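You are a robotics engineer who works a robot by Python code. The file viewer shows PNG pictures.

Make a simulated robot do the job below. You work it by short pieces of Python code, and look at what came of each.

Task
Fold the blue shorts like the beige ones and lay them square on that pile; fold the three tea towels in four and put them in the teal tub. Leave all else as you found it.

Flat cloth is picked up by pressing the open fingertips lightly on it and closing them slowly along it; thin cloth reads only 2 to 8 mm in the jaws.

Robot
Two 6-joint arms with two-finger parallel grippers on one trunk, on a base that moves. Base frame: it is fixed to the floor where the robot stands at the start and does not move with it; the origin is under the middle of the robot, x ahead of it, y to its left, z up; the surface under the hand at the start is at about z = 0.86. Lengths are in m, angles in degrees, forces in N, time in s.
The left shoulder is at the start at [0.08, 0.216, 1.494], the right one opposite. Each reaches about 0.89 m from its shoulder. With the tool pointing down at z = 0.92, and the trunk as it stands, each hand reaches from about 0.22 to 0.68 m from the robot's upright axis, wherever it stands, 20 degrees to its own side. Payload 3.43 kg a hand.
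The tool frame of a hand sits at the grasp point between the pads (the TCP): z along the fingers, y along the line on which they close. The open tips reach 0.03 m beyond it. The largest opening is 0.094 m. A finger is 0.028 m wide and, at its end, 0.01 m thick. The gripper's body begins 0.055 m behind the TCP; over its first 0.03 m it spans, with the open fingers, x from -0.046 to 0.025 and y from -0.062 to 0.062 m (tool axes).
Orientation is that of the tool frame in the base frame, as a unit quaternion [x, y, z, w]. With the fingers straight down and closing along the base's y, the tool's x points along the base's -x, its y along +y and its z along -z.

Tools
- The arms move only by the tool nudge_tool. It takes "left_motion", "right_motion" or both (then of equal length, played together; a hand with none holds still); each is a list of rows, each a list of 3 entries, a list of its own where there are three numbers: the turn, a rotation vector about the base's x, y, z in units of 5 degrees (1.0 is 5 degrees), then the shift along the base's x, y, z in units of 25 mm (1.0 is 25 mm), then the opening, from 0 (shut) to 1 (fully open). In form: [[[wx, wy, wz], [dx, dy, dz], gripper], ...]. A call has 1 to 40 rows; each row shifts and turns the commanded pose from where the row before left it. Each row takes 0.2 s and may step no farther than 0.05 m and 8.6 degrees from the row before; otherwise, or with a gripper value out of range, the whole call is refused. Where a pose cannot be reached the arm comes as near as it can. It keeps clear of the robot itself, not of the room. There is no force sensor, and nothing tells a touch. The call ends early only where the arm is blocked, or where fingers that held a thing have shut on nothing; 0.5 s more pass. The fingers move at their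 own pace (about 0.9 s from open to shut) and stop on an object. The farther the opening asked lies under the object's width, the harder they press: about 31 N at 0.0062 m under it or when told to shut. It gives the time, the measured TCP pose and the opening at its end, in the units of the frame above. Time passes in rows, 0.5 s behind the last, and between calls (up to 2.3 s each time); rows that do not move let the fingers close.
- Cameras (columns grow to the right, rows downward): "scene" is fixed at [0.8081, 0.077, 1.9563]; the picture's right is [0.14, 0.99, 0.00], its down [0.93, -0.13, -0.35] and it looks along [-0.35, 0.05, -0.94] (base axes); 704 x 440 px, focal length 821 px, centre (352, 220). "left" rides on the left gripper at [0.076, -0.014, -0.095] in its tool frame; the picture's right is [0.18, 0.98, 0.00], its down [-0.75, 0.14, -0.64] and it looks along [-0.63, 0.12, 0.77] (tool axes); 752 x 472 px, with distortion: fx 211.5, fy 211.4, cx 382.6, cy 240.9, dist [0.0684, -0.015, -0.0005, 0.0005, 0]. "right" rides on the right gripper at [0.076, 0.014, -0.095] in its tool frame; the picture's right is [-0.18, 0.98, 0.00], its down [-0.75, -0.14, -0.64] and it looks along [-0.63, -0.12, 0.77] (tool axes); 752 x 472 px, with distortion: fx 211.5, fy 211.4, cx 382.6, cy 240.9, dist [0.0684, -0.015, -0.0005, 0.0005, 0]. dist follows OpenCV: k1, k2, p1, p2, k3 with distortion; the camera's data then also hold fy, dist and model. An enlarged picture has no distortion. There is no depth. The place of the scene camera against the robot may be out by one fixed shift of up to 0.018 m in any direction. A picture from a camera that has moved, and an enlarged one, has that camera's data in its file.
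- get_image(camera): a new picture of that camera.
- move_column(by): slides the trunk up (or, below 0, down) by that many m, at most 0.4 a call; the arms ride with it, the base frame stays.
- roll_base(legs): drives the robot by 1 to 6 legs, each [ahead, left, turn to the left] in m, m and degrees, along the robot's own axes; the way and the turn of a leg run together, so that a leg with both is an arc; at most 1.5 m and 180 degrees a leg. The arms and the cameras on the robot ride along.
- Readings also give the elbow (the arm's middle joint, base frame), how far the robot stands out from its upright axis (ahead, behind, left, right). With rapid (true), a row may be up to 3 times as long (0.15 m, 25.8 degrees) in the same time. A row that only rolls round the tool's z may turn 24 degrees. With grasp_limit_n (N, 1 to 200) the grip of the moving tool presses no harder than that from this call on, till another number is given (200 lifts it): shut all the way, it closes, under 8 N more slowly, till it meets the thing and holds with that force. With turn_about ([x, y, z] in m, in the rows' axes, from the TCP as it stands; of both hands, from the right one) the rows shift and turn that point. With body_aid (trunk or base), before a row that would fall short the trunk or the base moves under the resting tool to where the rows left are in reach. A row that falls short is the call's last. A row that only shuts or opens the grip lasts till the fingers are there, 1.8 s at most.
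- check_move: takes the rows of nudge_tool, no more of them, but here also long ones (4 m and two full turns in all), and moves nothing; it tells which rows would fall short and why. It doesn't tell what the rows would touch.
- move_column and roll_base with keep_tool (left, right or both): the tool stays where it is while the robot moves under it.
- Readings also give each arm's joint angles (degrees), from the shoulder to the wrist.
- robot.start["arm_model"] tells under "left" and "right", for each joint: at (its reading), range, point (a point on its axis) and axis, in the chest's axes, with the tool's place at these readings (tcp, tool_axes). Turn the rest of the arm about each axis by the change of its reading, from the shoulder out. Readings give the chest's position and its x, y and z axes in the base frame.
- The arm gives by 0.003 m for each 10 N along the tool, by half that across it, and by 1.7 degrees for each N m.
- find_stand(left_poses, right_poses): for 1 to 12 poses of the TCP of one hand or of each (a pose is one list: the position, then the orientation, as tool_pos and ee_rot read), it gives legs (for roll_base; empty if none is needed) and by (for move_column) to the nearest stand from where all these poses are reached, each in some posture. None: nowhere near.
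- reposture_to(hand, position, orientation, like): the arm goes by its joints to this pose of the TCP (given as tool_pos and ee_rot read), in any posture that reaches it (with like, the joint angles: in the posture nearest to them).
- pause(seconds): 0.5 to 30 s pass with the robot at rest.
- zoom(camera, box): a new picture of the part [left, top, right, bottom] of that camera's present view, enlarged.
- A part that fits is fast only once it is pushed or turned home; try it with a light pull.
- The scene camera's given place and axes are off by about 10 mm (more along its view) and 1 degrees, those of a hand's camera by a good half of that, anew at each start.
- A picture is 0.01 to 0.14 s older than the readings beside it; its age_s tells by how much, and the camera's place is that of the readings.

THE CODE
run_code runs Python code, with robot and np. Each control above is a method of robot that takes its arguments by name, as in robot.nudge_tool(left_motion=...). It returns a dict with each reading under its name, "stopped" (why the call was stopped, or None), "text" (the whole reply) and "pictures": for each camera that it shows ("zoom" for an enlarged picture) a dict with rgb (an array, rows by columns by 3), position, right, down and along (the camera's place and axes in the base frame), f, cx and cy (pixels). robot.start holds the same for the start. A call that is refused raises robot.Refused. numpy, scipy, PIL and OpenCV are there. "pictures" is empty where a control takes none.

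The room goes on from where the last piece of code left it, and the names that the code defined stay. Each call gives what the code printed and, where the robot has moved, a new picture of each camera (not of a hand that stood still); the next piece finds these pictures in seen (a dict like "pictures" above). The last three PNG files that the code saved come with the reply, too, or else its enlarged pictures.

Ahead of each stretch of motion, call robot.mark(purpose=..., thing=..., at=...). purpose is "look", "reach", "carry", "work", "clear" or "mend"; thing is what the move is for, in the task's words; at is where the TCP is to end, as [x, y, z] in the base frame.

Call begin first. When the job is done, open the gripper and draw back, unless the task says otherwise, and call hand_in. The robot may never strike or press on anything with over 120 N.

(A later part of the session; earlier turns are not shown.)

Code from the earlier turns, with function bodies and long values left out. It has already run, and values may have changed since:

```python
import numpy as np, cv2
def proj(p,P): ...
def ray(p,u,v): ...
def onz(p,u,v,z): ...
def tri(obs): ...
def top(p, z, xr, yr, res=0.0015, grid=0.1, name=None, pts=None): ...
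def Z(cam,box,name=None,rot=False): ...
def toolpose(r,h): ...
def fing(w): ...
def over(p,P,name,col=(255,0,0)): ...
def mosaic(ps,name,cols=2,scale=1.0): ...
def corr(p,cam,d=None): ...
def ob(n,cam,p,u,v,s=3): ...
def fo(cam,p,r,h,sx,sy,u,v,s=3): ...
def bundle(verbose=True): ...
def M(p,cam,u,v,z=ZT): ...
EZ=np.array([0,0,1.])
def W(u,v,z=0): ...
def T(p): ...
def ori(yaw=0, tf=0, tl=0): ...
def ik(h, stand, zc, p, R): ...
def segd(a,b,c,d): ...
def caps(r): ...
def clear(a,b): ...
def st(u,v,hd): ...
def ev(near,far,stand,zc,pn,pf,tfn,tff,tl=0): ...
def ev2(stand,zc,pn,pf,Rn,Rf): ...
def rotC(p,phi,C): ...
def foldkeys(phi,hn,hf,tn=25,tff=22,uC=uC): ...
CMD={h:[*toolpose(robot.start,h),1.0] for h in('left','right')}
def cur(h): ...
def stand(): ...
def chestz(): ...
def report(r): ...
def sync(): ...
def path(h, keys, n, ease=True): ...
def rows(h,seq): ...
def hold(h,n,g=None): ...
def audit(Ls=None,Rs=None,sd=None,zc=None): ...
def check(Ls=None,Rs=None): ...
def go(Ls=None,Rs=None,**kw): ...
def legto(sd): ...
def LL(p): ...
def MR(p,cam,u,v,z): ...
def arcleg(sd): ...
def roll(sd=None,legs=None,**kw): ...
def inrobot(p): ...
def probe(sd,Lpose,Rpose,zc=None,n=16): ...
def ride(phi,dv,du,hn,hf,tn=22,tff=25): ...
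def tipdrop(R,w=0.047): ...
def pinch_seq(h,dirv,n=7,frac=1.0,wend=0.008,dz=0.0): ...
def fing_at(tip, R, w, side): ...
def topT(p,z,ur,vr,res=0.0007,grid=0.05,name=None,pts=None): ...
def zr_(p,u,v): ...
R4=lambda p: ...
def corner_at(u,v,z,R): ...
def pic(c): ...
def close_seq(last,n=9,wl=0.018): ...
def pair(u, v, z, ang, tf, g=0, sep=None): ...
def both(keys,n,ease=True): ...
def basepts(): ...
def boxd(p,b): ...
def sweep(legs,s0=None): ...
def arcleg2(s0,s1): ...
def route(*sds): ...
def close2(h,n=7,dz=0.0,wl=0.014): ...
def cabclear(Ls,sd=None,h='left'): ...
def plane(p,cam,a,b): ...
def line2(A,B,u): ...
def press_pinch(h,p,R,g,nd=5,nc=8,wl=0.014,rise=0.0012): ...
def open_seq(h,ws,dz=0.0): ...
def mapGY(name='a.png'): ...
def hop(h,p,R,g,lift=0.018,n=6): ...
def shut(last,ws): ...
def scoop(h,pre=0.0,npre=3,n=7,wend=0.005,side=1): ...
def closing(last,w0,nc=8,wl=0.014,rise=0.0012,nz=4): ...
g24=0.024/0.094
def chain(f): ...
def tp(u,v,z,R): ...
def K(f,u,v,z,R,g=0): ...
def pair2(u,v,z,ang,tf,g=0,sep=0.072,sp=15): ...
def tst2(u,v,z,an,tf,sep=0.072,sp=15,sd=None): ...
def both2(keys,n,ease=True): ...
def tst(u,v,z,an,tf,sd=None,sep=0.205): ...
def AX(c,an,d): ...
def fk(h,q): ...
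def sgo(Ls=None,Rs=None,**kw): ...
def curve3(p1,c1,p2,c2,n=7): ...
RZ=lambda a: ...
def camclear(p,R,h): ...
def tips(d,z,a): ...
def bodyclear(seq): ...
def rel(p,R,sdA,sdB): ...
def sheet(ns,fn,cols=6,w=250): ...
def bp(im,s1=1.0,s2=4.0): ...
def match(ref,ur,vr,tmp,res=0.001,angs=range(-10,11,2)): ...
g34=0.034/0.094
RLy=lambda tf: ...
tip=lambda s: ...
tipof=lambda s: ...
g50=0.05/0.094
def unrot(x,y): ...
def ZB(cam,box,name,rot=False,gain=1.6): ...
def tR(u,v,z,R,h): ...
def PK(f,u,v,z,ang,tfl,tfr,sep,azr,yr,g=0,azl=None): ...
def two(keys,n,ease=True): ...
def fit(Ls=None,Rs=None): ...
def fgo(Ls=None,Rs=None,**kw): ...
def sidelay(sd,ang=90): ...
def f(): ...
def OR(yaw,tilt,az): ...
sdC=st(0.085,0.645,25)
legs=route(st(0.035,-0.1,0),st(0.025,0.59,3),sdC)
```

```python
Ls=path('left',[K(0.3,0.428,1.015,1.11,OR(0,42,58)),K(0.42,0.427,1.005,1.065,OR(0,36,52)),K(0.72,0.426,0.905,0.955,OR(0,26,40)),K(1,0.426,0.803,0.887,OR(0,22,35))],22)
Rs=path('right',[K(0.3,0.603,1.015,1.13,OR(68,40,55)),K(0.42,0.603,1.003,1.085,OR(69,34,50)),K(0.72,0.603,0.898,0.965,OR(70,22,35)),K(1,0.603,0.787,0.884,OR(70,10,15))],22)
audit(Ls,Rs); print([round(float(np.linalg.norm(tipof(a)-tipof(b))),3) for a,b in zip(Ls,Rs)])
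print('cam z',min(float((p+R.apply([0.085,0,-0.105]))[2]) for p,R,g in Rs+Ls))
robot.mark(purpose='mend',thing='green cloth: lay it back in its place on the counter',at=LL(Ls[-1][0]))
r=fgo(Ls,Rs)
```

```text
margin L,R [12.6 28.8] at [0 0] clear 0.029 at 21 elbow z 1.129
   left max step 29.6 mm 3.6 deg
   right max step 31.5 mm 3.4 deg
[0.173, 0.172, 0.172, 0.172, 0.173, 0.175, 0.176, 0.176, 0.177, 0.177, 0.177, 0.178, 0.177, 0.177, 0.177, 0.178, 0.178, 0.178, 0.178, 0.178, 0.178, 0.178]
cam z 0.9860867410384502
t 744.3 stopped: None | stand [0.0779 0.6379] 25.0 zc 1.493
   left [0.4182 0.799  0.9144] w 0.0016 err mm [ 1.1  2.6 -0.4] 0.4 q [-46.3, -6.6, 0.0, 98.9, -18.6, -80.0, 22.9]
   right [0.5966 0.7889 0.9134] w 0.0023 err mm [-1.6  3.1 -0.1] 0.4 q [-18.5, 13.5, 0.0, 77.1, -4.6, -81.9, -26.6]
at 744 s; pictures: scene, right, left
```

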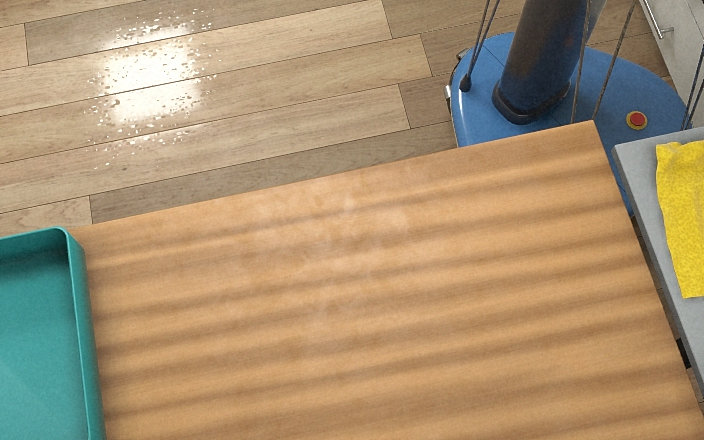

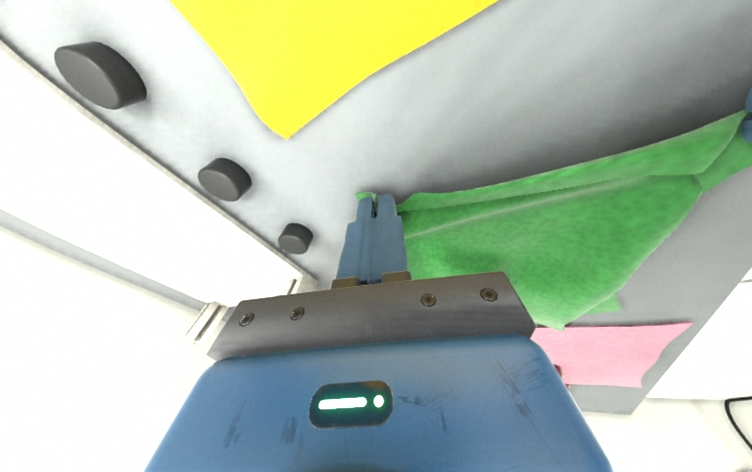

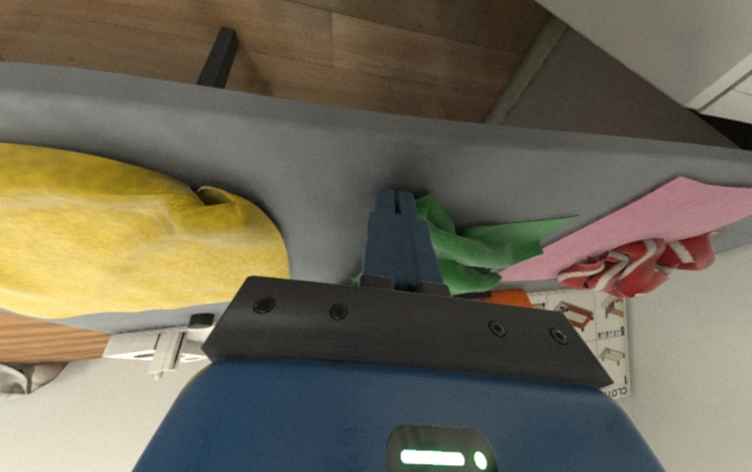

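```python
pL,RL_,_=CMD['left']; pR,RR_,_=CMD['right']
Ls=[(pL-EZ*0.002,RL_,0.2),(pL-EZ*0.003,RL_,g24)]; Rs=[(pR-EZ*0.002,RR_,0.2),(pR-EZ*0.003,RR_,g34)]
def f():
    CMD['left']=list(Ls[-1]); CMD['right']=list(Rs[-1])
    a=path('left',[K(0.25,0.423,0.785,0.893,RL_,g24),K(0.45,0.42,0.785,0.925,RL_,g24),K(1,0.44,0.93,1.0,OR(-10,18,35),0.2)],10)
    b=path('right',[K(0.35,0.603,0.78,0.915,RR_,g34),K(1,0.585,0.77,0.985,OR(50,12,20),g34)],10)
    return a,b
a,b=chain(f); Ls+=a; Rs+=b
audit(Ls,Rs)
robot.mark(purpose='clear',thing='green cloth',at=LL(Ls[-1][0]))
r=fgo(Ls,Rs)
pl=corr(pic('left'),'left'); pr=corr(pic('right'),'right')
topT(pl,0.878,(0.37,0.70),(0.72,1.06),0.0006,0.05,'t1.png'); topT(pr,0.878,(0.37,0.70),(0.72,1.06),0.0006,0.05,'t2.png')
```

```text
margin L,R [16.9 16.2] at [11 11] clear 0.022 at 5 elbow z 1.129
   left max step 38.9 mm 2.6 deg
   right max step 13.5 mm 4.5 deg
t 747.3 stopped: None | stand [0.0779 0.6379] 25.0 zc 1.493
   left [0.4331 0.9274 1.0278] w 0.0205 err mm [ 0.4  2.7 -0.7] 0.1 q [-20.9, -3.7, 0.0, 117.4, -9.2, -97.8, -16.7]
   right [0.5793 0.77   1.014 ] w 0.0343 err mm [-0.   2.2 -0.3] 0.3 q [-18.4, 9.2, 0.0, 100.7, -5.0, -99.0, -7.6]
at 747 s; pictures: scene, right, left, t1.png, t2.png
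```

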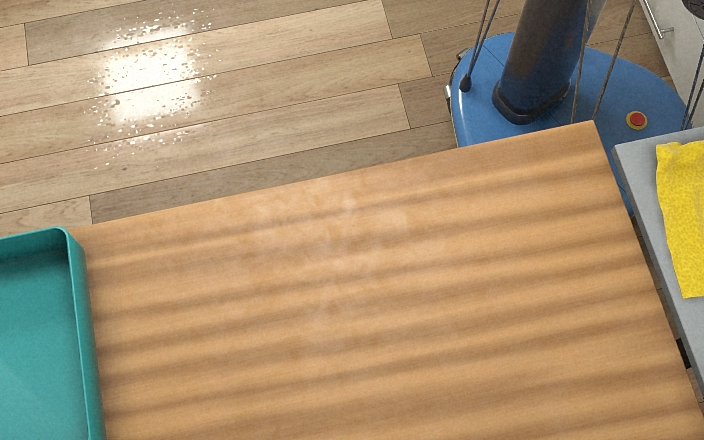

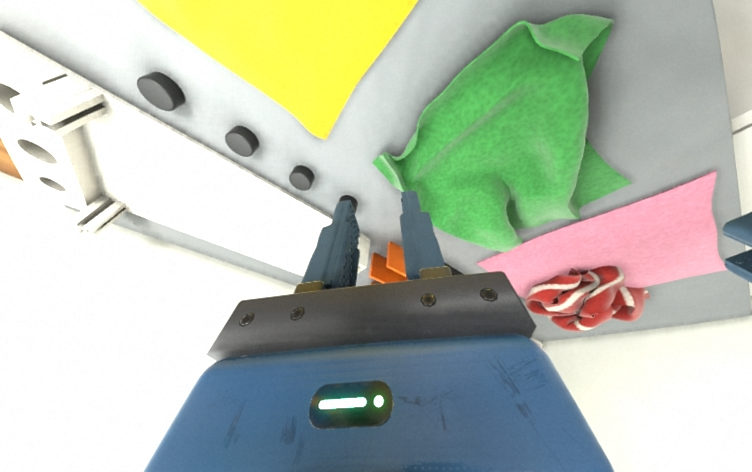

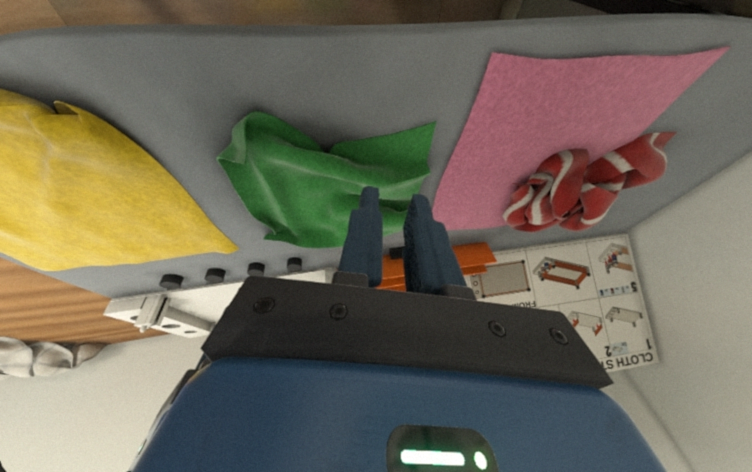

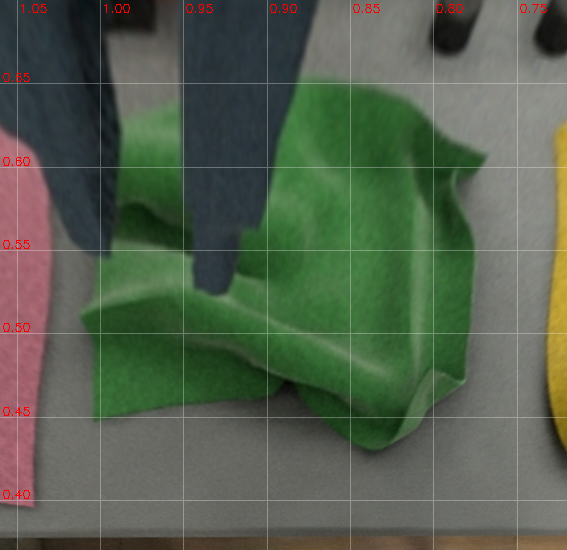

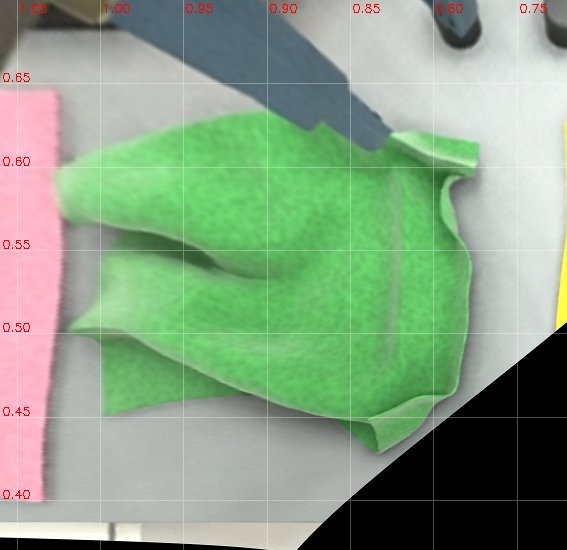

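```python
RLp=OR(0,8,60); RRp=OR(90,14,55)
Ls=path('left',[K(0.6,0.455,0.98,0.92,RLp,0.1),K(0.85,0.462,0.982,0.888,RLp,0.1),K(1,0.462,0.982,0.8765,RLp,0.1)],12)
Rs=path('right',[K(0.7,0.612,0.95,0.94,RRp,0.1),K(1,0.618,0.965,0.905,RRp,0.1)],12)
audit(Ls,Rs)
robot.mark(purpose='mend',thing='green cloth: smooth it flat',at=LL(Ls[-1][0]))
r=fgo(Ls,Rs)
pr=corr(pic('right'),'right'); topT(pr,0.878,(0.37,0.70),(0.72,1.06),0.0006,0.05,'t2.png')
```

```text
margin L,R [16.1 13.8] at [ 2 11] clear 0.021 at 9 elbow z 1.13
   left max step 15.8 mm 2.9 deg
   right max step 29.1 mm 6.9 deg
t 750.3 stopped: None | stand [0.0779 0.6378] 25.0 zc 1.4931
   left [0.4609 0.9808 0.9081] w 0.0088 err mm [0.8 2.5 1.9] 0.2 q [-12.0, 6.2, 0.0, 85.8, -5.7, -86.6, -12.8]
   right [0.6136 0.9606 0.9349] w 0.0088 err mm [-0.4  1.5  0.8] 0.3 q [-27.5, 38.4, 0.0, 40.2, 0.5, -64.5, -37.6]
at 750 s; pictures: scene, right, left, t2.png
```

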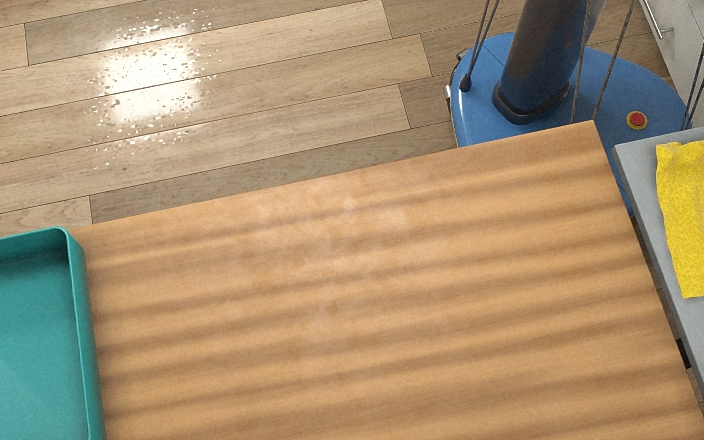

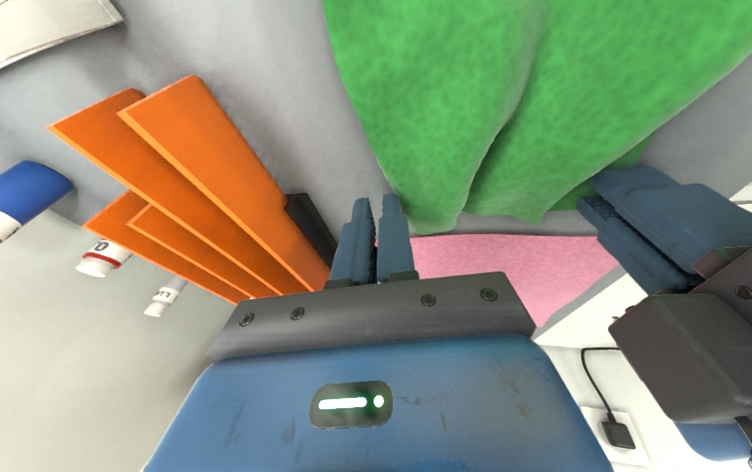

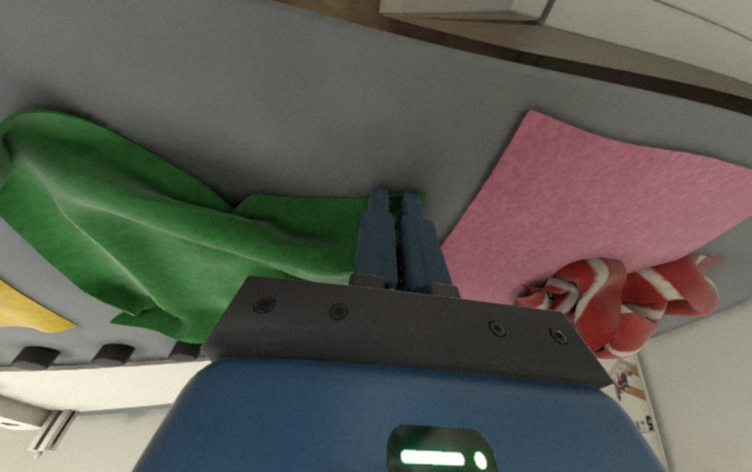

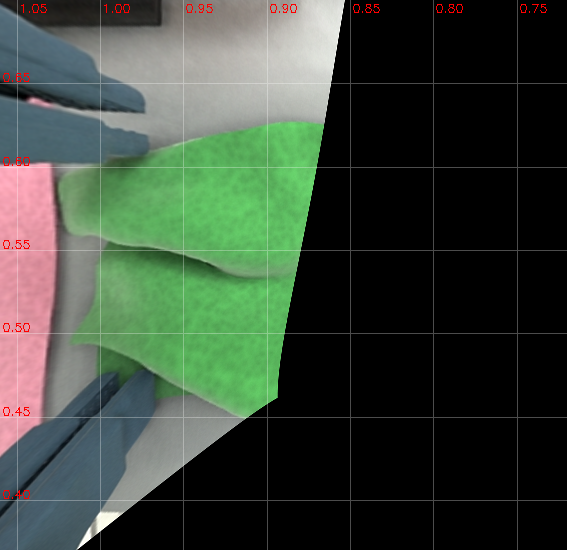

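```python
Rs=path('right',[K(0.55,0.602,0.972,0.895,RRp,0.1),K(1,0.600,0.972,0.877,RRp,0.1)],4); Ls=[tuple(CMD['left'])]*4
def f():
    CMD['right']=list(Rs[-1])
    a=path('left',[K(1,0.418,0.986,0.8765,RLp,0.1)],7); b=path('right',[K(1,0.638,0.975,0.877,RRp,0.1)],7)
    CMD['left']=list(a[-1]); CMD['right']=list(b[-1])
    c=path('left',[K(0.25,0.42,0.98,0.91,RLp,0.1),K(1,0.445,0.87,0.94,OR(0,8,0),0.1)],9)
    d=path('right',[K(0.25,0.636,0.965,0.91,RRp,0.1),K(1,0.61,0.83,0.95,OR(80,5,30),0.1)],9)
    return a+c,b+d
a,b=chain(f); Ls+=a; Rs+=b
audit(Ls,Rs)
robot.mark(purpose='mend',thing='green cloth: draw its waves out',at=LL(a[6][0]))
r=fgo(Ls,Rs)
pl=corr(pic('left'),'left'); pr=corr(pic('right'),'right')
topT(pl,0.878,(0.37,0.70),(0.72,1.06),0.0006,0.05,'t1.png'); topT(pr,0.878,(0.37,0.70),(0.72,1.06),0.0006,0.05,'t2.png')
```

```text
margin L,R [ 17.8 -21.5] at [17 10] clear 0.006 at 2 elbow z 1.131
   left max step 22.8 mm 1.8 deg
   right max step 27.3 mm 3.0 deg
Traceback (most recent call last):
  File "code272", line 13, in <module>
    r=fgo(Ls,Rs)
  File "code241", line 17, in fgo
    a,b=fit(Ls,Rs); return _sgo(a,b,**kw)
                           ~~~~^^^^^^^^^^
  File "code125", line 6, in sgo
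    if 'every row is in reach' not in t: raise RuntimeError(t[:600])
                                         ^^^^^^^^^^^^^^^^^^^^^^^^^^^
RuntimeError: right hand would fall short: row 8, 9, 10 (row 8: the arm is stretched; short by 0.007 m and 0.0 degrees; another posture of the arm reaches the last pose; with body_aid the robot looks for a place from which the rows are in reach)
at 750 s; pictures: scene
```

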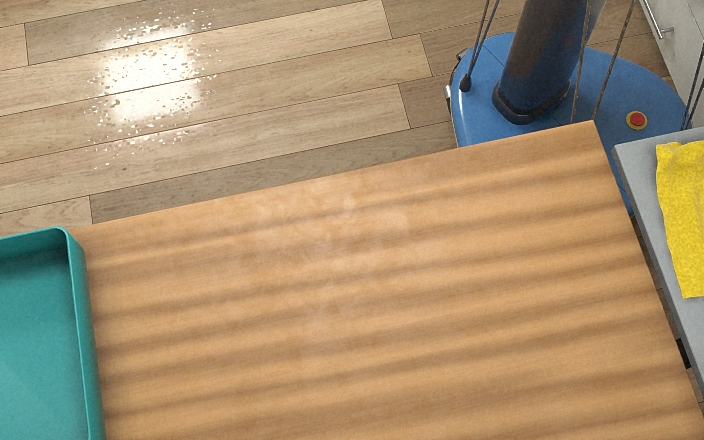

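```python
RRp=OR(60,32,55)
Ls=path('left',[K(1,0.418,0.986,0.8765,RLp,0.1)],7); Rs=path('right',[K(0.7,0.614,0.975,0.91,RRp,0.1),K(1,0.606,0.978,0.898,RRp,0.1)],7)
def f():
    CMD['right']=list(Rs[-1]); CMD['left']=list(Ls[-1])
    b=path('right',[K(0.35,0.604,0.978,0.882,RRp,0.1),K(1,0.642,0.981,0.882,RRp,0.1)],9); a=[Ls[-1]]*9
    CMD['left']=list(a[-1]); CMD['right']=list(b[-1])
    c=path('left',[K(0.25,0.42,0.98,0.91,RLp,0.1),K(1,0.445,0.87,0.94,OR(0,8,0),0.1)],9)
    d=path('right',[K(0.25,0.636,0.965,0.915,RRp,0.1),K(1,0.61,0.83,0.95,OR(70,8,30),0.1)],9)
    return a+c,b+d
a,b=chain(f); Ls+=a; Rs+=b
audit(Ls,Rs)
robot.mark(purpose='mend',thing='green cloth: draw its waves out',at=LL(a[6][0]))
r=fgo(Ls,Rs)
pl=corr(pic('left'),'left'); pr=corr(pic('right'),'right')
topT(pl,0.878,(0.37,0.70),(0.72,1.06),0.0006,0.05,'t1.png'); topT(pr,0.878,(0.37,0.70),(0.72,1.06),0.0006,0.05,'t2.png')
```

```text
margin L,R [17.8 15.5] at [22 15] clear 0.025 at 0 elbow z 1.131
   left max step 22.8 mm 1.8 deg
   right max step 24.5 mm 10.3 deg
t 756.1 stopped: None | stand [0.0779 0.6379] 25.0 zc 1.493
   left [0.4416 0.8721 0.9689] w 0.0091 err mm [ 0.6  2.1 -0.8] 0.2 q [-24.3, -0.5, 0.0, 104.6, 0.2, -96.1, -0.4]
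   right [0.6068 0.8289 0.9794] w 0.0088 err mm [ 0.3  1.1 -0.3] 0.3 q [-19.9, 19.9, 0.0, 79.9, -1.9, -92.2, -25.1]
at 756 s; pictures: scene, right, left, t1.png, t2.png
```

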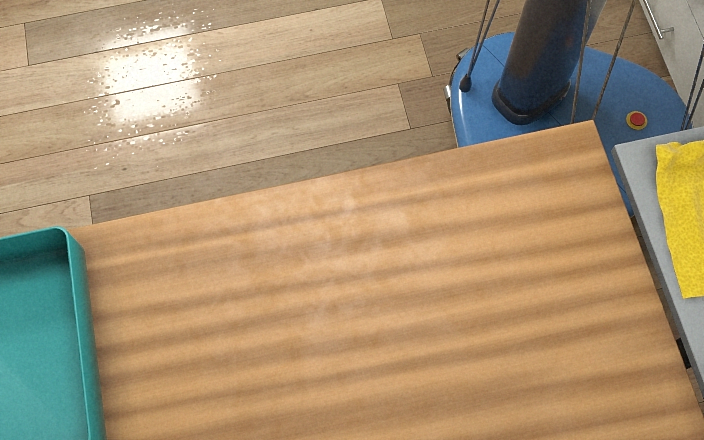

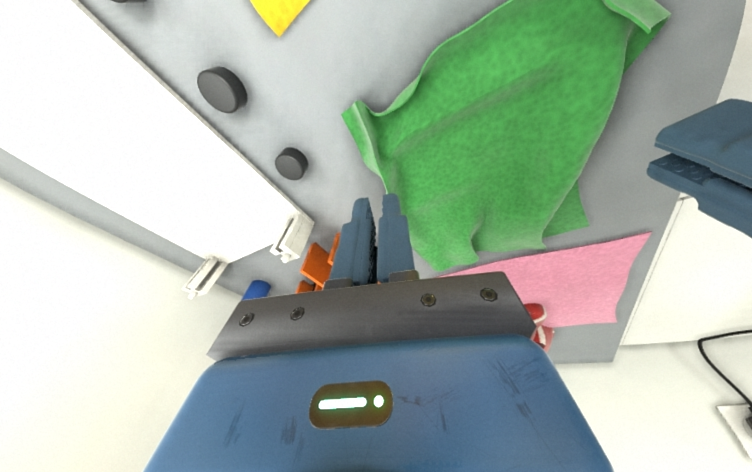

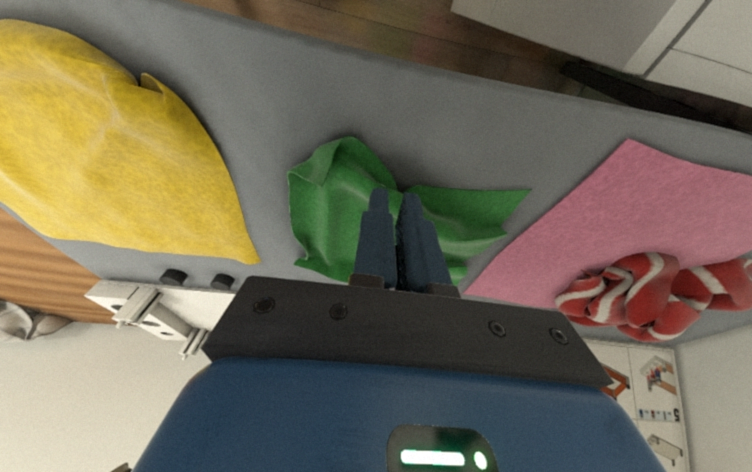

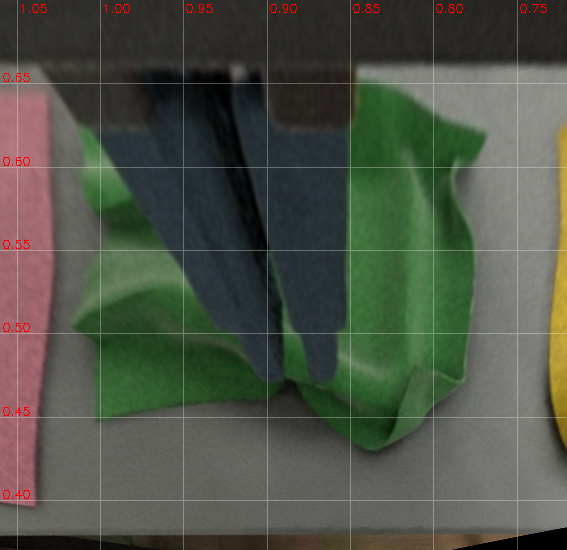

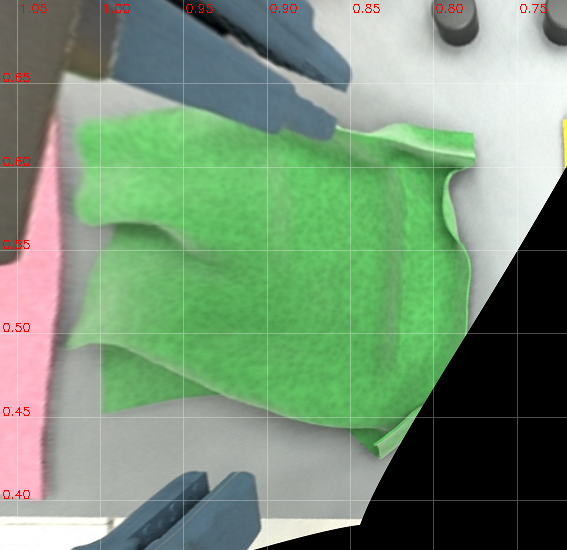

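```python
RLp=ori(0,0); RRp=ori(80,0)
Ls=path('left',[K(0.6,0.462,0.975,0.915,RLp,0.1),K(0.85,0.468,0.982,0.886,RLp,0.1),K(1,0.468,0.982,0.8757,RLp,0.1)],9)
Rs=path('right',[K(0.7,0.60,0.84,0.895,RRp,0.1),K(1,0.60,0.84,0.8765,RRp,0.1)],9)
def f():
    CMD['left']=list(Ls[-1]); a=path('left',[K(1,0.420,0.988,0.8757,RLp,0.1)],6)
    CMD['left']=list(a[-1]); b=path('left',[K(0.25,0.424,0.98,0.912,RLp,0.1),K(0.75,0.468,0.862,0.915,ori(-20,0),0.1),K(1,0.474,0.85,0.8785,ori(-20,0),0.1)],10)
    CMD['left']=list(b[-1]); c=path('left',[K(1,0.418,0.778,0.8778,ori(-20,0),0.1)],7)
    return a+b+c
a=chain(f); Ls+=a; Rs+=[Rs[-1]]*len(a)
audit(Ls,Rs)
robot.mark(purpose='mend',thing='green cloth: smooth its near corners',at=LL(Ls[-1][0]))
r=fgo(Ls,Rs)
pl=corr(pic('left'),'left'); pr=corr(pic('right'),'right')
```

```text
margin L,R [15.2 23.3] at [2 0] clear -0.005 at 30 elbow z 1.132
   left max step 40.1 mm 6.8 deg
   right max step 10.8 mm 3.0 deg
t 762.8 stopped: None | stand [0.0779 0.6378] 25.0 zc 1.493
   left [0.4182 0.7804 0.9073] w 0.0091 err mm [-0.1  2.4 -0.5] 0.1 q [-38.8, 1.8, 0.0, 91.4, 0.0, -93.3, -6.1]
   right [0.6006 0.842  0.9074] w 0.0086 err mm [0.4 2.1 0.9] 0.4 q [-20.7, 27.1, 0.0, 56.0, -0.1, -82.8, -34.5]
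at 763 s; pictures: scene, right, left
```

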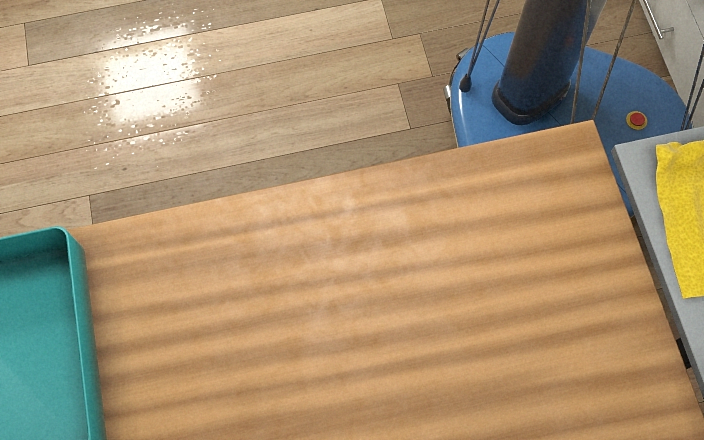

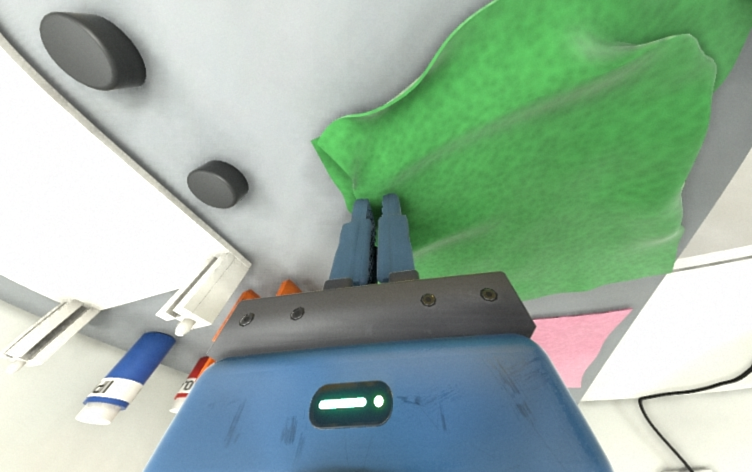

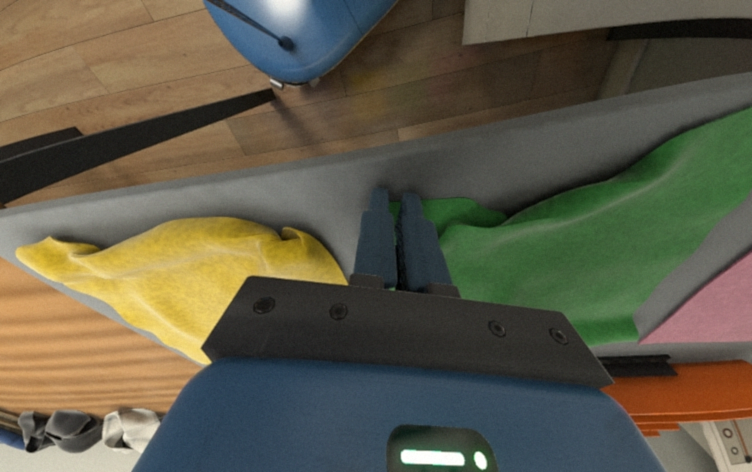

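```python
Rs=path('right',[K(0.15,0.602,0.836,0.8782,RRp,0.1),K(1,0.632,0.78,0.878,RRp,0.1)],6,ease=False); Ls=[K(0,0.42,0.782,0.8765,ori(-20,0),0.1)[1:]]*6
robot.mark(purpose='mend',thing='green cloth: smooth its far corner',at=LL(Rs[-1][0]))
r=fgo(Ls,Rs)
Ls=path('left',[K(0.2,0.42,0.80,0.92,ori(-18,3),0.2),K(1,0.47,1.12,1.03,OR(30,32,35),g50)],15)
Rs=path('right',[K(0.25,0.63,0.78,0.92,RRp,0.1),K(1,0.55,0.76,1.02,OR(45,18,25),g34)],15)
audit(Ls,Rs)
robot.mark(purpose='reach',thing='red striped tea towel',at=LL(Ls[-1][0]))
r=fgo(Ls,Rs)
pl=corr(pic('left'),'left'); pr=corr(pic('right'),'right')
topT(pr,0.878,(0.37,0.70),(0.70,1.06),0.0006,0.05,'t2.png')
```

```text
t 764.4 stopped: None | stand [0.0779 0.6378] 25.0 zc 1.493
   left [0.4203 0.7842 0.9068] w 0.0088 err mm [0.1 2.2 0.3] 0.3 q [-38.0, 1.9, 0.0, 91.1, 0.2, -93.1, -7.0]
   right [0.6324 0.781  0.9081] w 0.0088 err mm [0.3 1.1 0.1] 0.3 q [-13.1, 23.5, 0.0, 61.9, 0.1, -85.2, -42.1]
margin L,R [15.8 13.3] at [ 5 10] clear 0.038 at 0 elbow z 1.129
   left max step 37.5 mm 6.5 deg
   right max step 15.2 mm 5.3 deg
t 768.2 stopped: None | stand [0.0779 0.6379] 25.0 zc 1.493
   left [0.4573 1.114  1.0544] w 0.051 err mm [ 0.   3.1 -1. ] 0.1 q [6.0, 2.3, 0.0, 111.8, -2.1, -82.2, -1.3]
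   right [0.5419 0.7584 1.0483] w 0.0338 err mm [ 0.1  2.4 -0.2] 0.3 q [-21.8, 2.1, 0.0, 114.9, -6.8, -100.3, -0.3]
at 768 s; pictures: scene, right, left, t2.png
```

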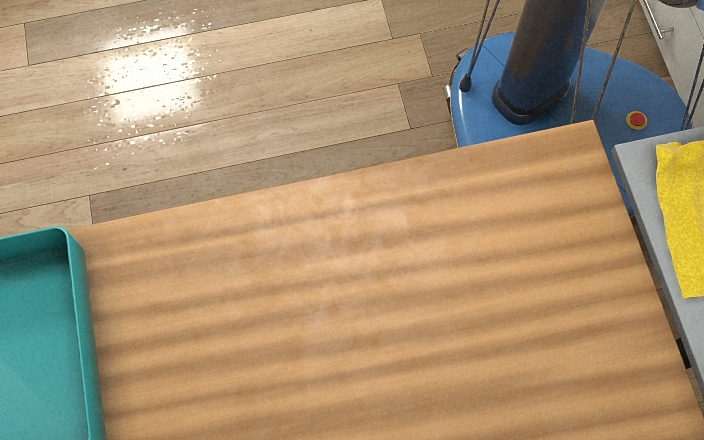

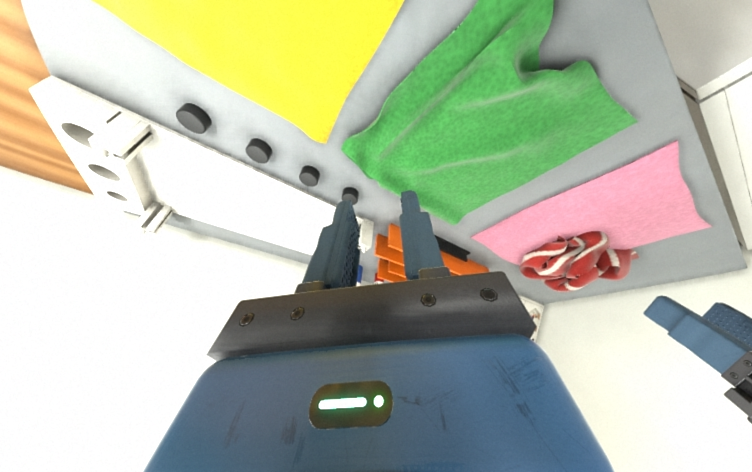

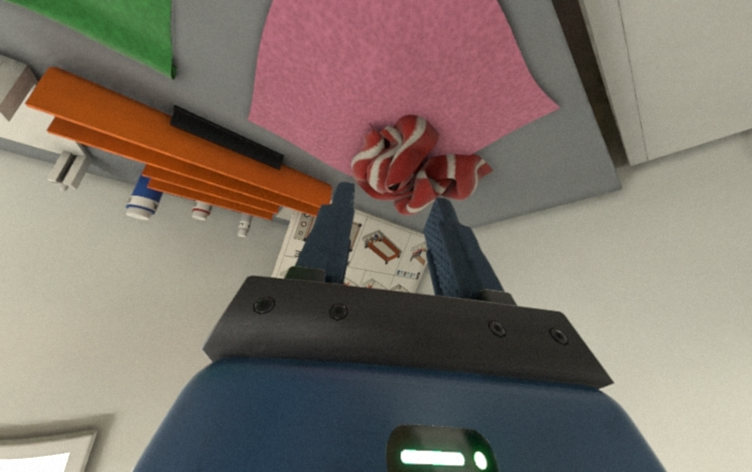

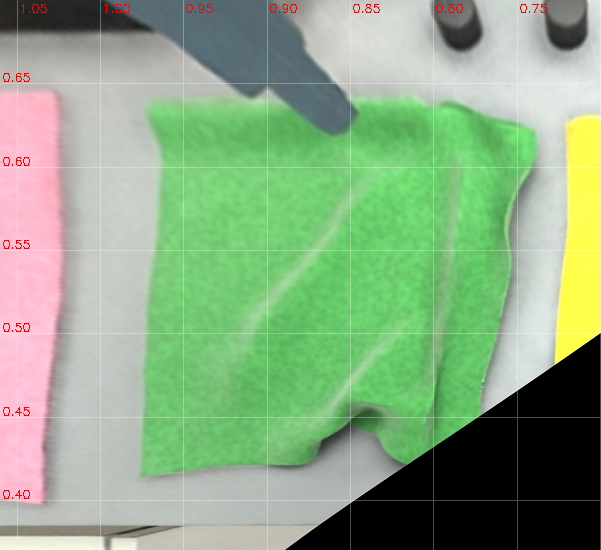

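```python
pl=ZB('left',[335,105,505,222],'z1.png',True,1.3); pr=ZB('right',[510,220,650,305],'z3.png',False,1.0)
```

```text
at 768 s; pictures: z1.png, z3.png
```

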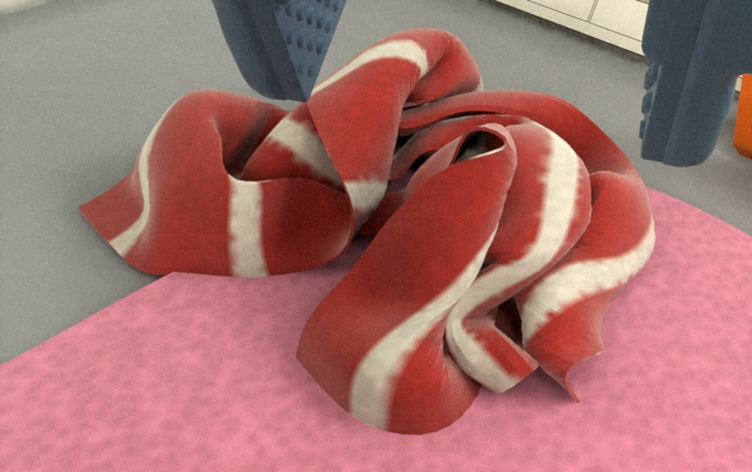

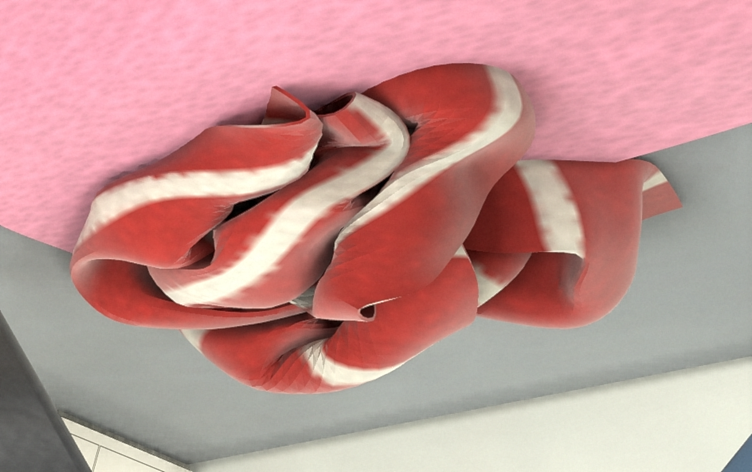

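```python
for nm,a,b in[('A',(578,402),(274,87)),('B',(82,208),(681,206)),('A2',(602,351),(205,128)),('pleat',(537,365),(323,113)),('pleat2',(500,392),(358,94)),('loop',(490,135),(368,312))]:
    X,e=tri([(pl,*unrot(*a)),(pr,*b)]); print(nm,T(X),np.round(e,4))
pl2=ZB('left',[350,112,410,150],'z1.png',True,1.4); pr2=ZB('right',[540,228,590,260],'z3.png',False,1.0)
sd=stand(); zc=chestz()
for tl in(30,40,50,60):
    for (u,v) in[(0.535,1.18),(0.53,1.42)]:
        az=np.degrees(np.arctan2(v-0.867,u-0.059)); R=OR(az,tl,az); print(tl,(u,v),round(az),round(float(ik('left',sd,zc,tp(u,v,0.885,R),R)['m'])),end=' | ')
    print()
```

```text
A [0.5502 1.1506 0.8721] [0.0009 0.0009]
B [0.4953 1.3549 0.8687] [0.0014 0.0014]
A2 [0.5742 1.1576 0.8721] [0.0009 0.0009]
pleat [0.5441 1.1627 0.8816] [0.0017 0.0017]
pleat2 [0.5341 1.1684 0.8759] [0.001 0.001]
loop [0.5643 1.2021 0.9358] [0.0018 0.0018]
30 (0.535, 1.18) 33 43 | 30 (0.53, 1.42) 50 -25 | 
40 (0.535, 1.18) 33 45 | 40 (0.53, 1.42) 50 -23 | 
50 (0.535, 1.18) 33 45 | 50 (0.53, 1.42) 50 -23 | 
60 (0.535, 1.18) 33 41 | 60 (0.53, 1.42) 50 -23 |
at 768 s; pictures: z1.png, z3.png
```

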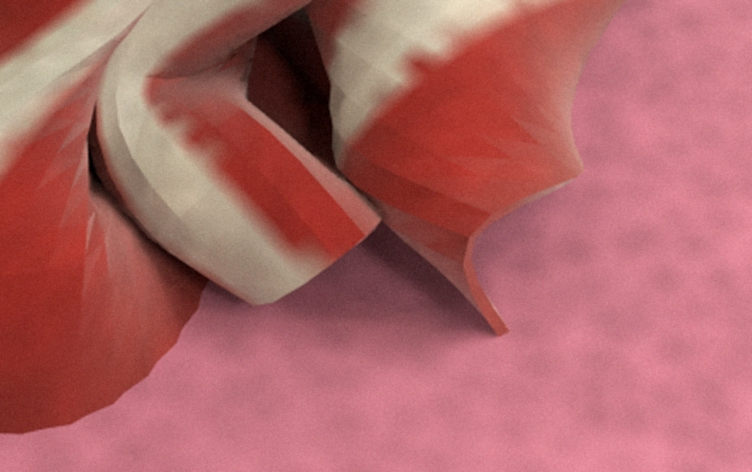

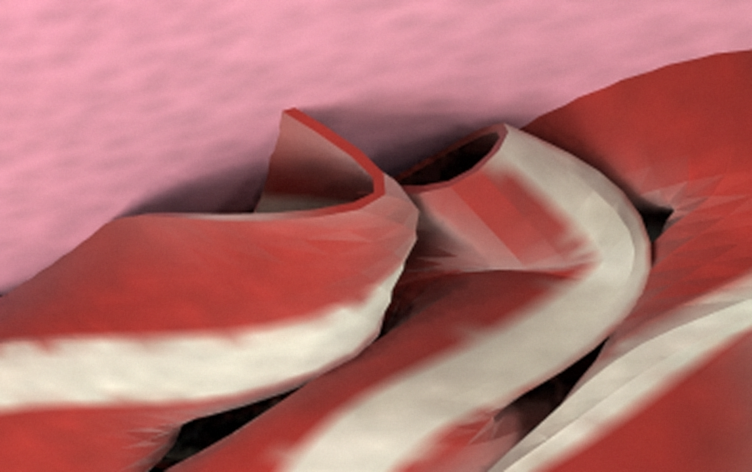

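```python
RLa=OR(5,20,35); RRp=OR(58,12,58); g70=0.07/0.094; g40=0.04/0.094
Rs=path('right',[K(0.6,0.53,0.905,0.93,RRp,g70),K(0.85,0.532,0.93,0.89,RRp,g70),K(1,0.532,0.93,0.8778,RRp,g70)],10)
def f():
    CMD['right']=list(Rs[-1]); a=path('right',[K(1,0.532,0.958,0.8778,RRp,g70)],4)
    CMD['right']=list(a[-1]); b=path('right',[K(0.3,0.528,0.95,0.915,RRp,g70),K(1,0.53,0.78,1.02,OR(45,20,25),g50)],9)
    return a+b
Rs+=chain(f)
Ls=path('left',[K(0.7,0.55,1.145,0.95,RLa,g40),K(1,0.564,1.156,0.912,RLa,g40)],14); Ls+=[Ls[-1]]*(len(Rs)-len(Ls))
audit(Ls,Rs)
robot.mark(purpose='reach',thing='red striped tea towel (and the green cloth nudged home)',at=LL(Ls[-1][0]))
r=fgo(Ls,Rs)
pl=ZB('left',[300,130,480,280],'z1.png',False,1.3); pr=corr(pic('right'),'right')
topT(pr,0.878,(0.37,0.70),(0.70,1.06),0.0006,0.05,'t2.png')
topT(corr(pic('left'),'left'),0.88,(0.50,0.62),(1.11,1.23),0.00025,0.01,'t1.png')
```

```text
margin L,R [31.1 15.9] at [3 0] clear 0.067 at 14 elbow z 1.132
   left max step 14.6 mm 4.2 deg
   right max step 41.8 mm 3.9 deg
t 773.8 stopped: None | stand [0.0779 0.6379] 25.0 zc 1.493
   left [0.5562 1.1523 0.9394] w 0.04 err mm [ 0.4  2.3 -0.8] 0.2 q [4.2, 24.5, 0.0, 63.8, -2.1, -68.5, -23.6]
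   right [0.5209 0.7785 1.0481] w 0.0491 err mm [-0.1  2.8 -0.1] 0.2 q [-27.0, 1.2, 0.0, 115.4, -9.1, -98.6, 4.3]
at 774 s; pictures: scene, right, left, z1.png, t2.png, t1.png
```

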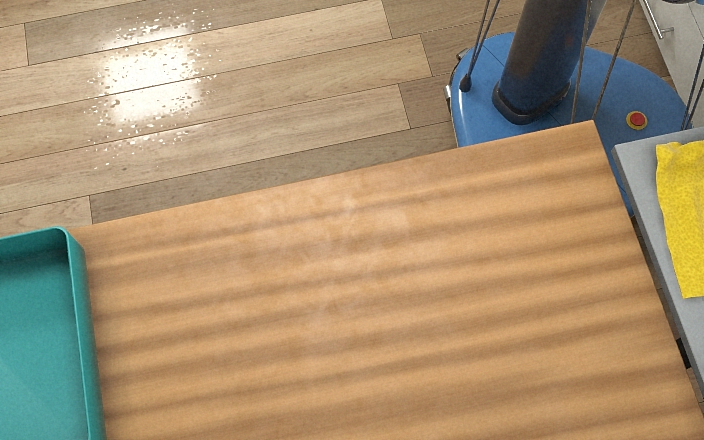

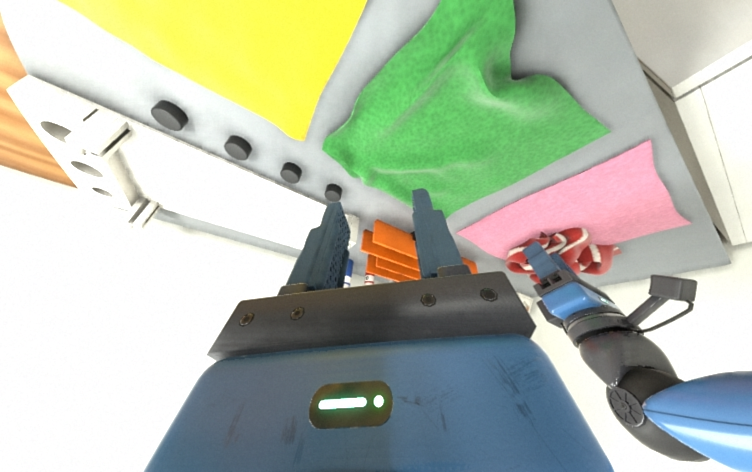

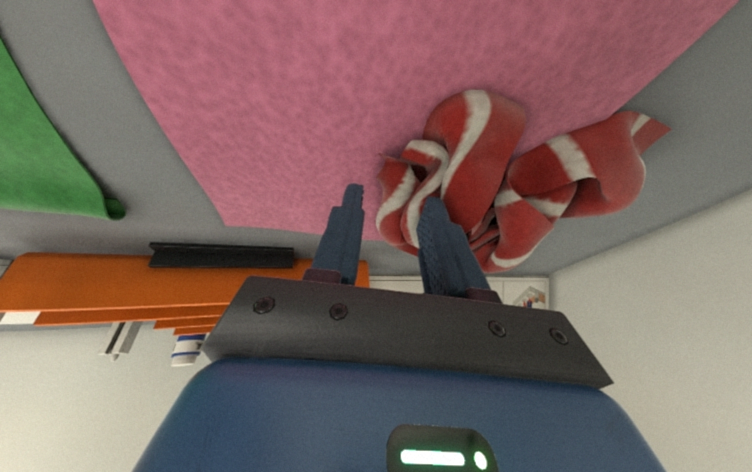

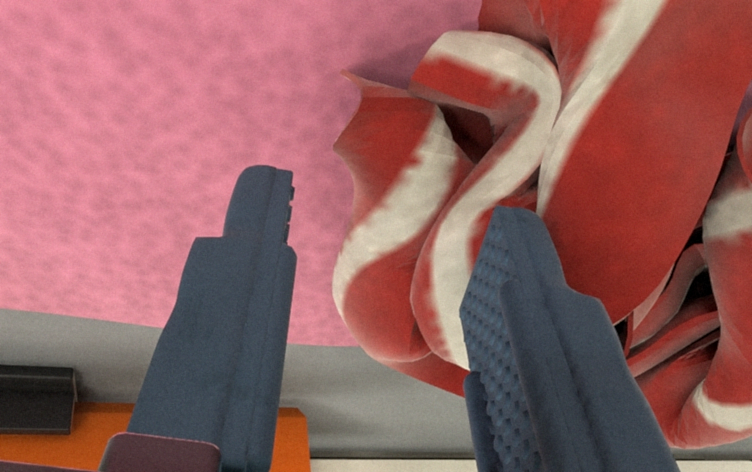

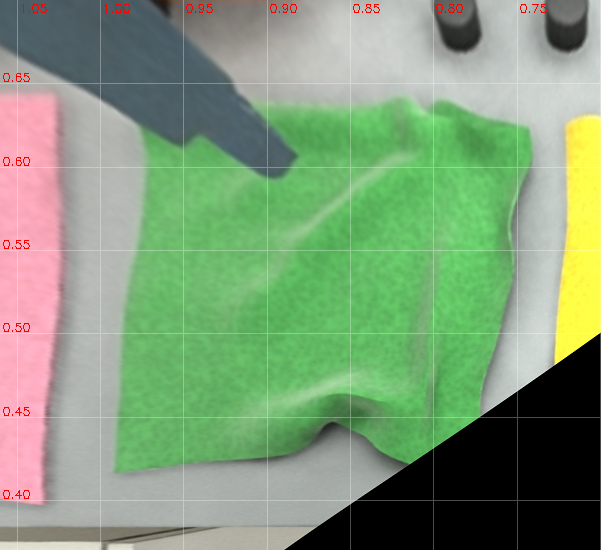

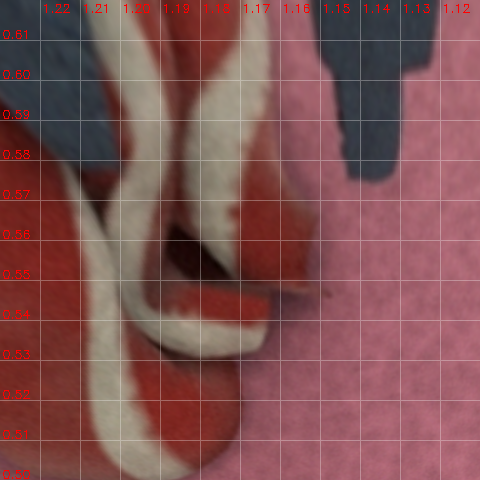

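```python
Ls=path('left',[K(0.6,0.566,1.156,0.892,RLa,g40),K(1,0.566,1.156,0.8835,RLa,g40)],4)
Ls+=closing(Ls[-1],0.04,nc=5,rise=-0.001)[1:]
audit(Ls,None)
robot.mark(purpose='reach',thing='red striped tea towel: its corner',at=LL(Ls[-1][0]))
r=fgo(Ls,None)
pl=ZB('left',[300,130,480,280],'z1.png',False,1.3)
```

```text
margin L,R [30.4 16.6] at [12  0] clear 0.175 at 12 elbow z 1.132
   left max step 9.6 mm 0.0 deg
t 778.1 stopped: None | stand [0.0779 0.6378] 25.0 zc 1.493
   left [0.5588 1.153  0.9106] w 0.0109 err mm [ 0.9  3.  -0.1] 0.4 q [4.0, 26.2, 0.0, 55.8, -2.7, -62.0, -23.2]
   right [0.5204 0.7782 1.048 ] w 0.0491 err mm [-0.5  2.5 -0.2] 0.2 q [-27.0, 1.2, 0.0, 115.5, -9.1, -98.6, 4.3]
at 778 s; pictures: scene, left, z1.png
```

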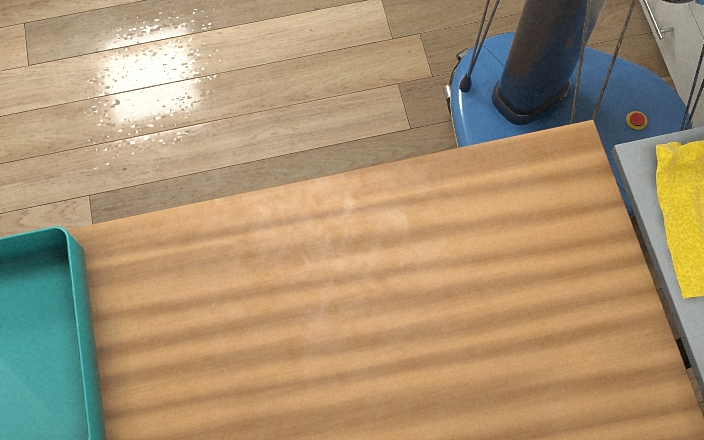

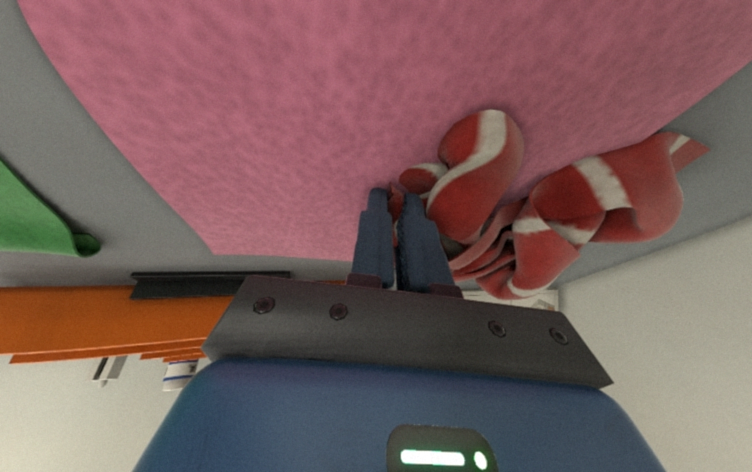

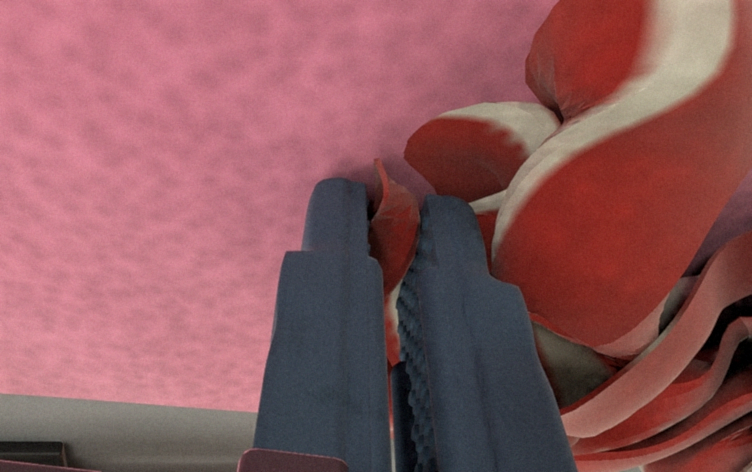

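```python
Ls=[tuple(CMD['left'])]*2+path('left',[K(0.25,0.56,1.165,0.97,OR(8,24,35)),K(0.65,0.545,1.17,1.15,OR(20,45,33)),K(1,0.53,1.15,1.30,OR(28,65,30))],18)
Rs=path('right',[K(1,0.50,0.85,1.06,OR(55,50,55),g50)],20)
audit(Ls,Rs)
robot.mark(purpose='carry',thing='red striped tea towel',at=LL(Ls[-1][0]))
r=fgo(Ls,Rs)
```

```text
margin L,R [15.6 17.4] at [19  0] clear 0.172 at 4 elbow z 1.129
   left max step 31.6 mm 4.9 deg
   right max step 4.5 mm 2.1 deg
t 782.6 stopped: None | stand [0.0779 0.6379] 25.0 zc 1.493
   left [0.5074 1.1395 1.3118] w 0.0107 err mm [ 0.7  3.2 -0.9] 0.3 q [7.2, 15.3, 0.0, 131.6, 2.2, -82.0, -3.1]
   right [0.4868 0.8335 1.0787] w 0.0491 err mm [-0.3  2.3 -0.6] 0.3 q [-31.3, -11.4, 0.0, 122.7, -1.2, -61.4, 1.7]
at 783 s; pictures: scene, right, left
```

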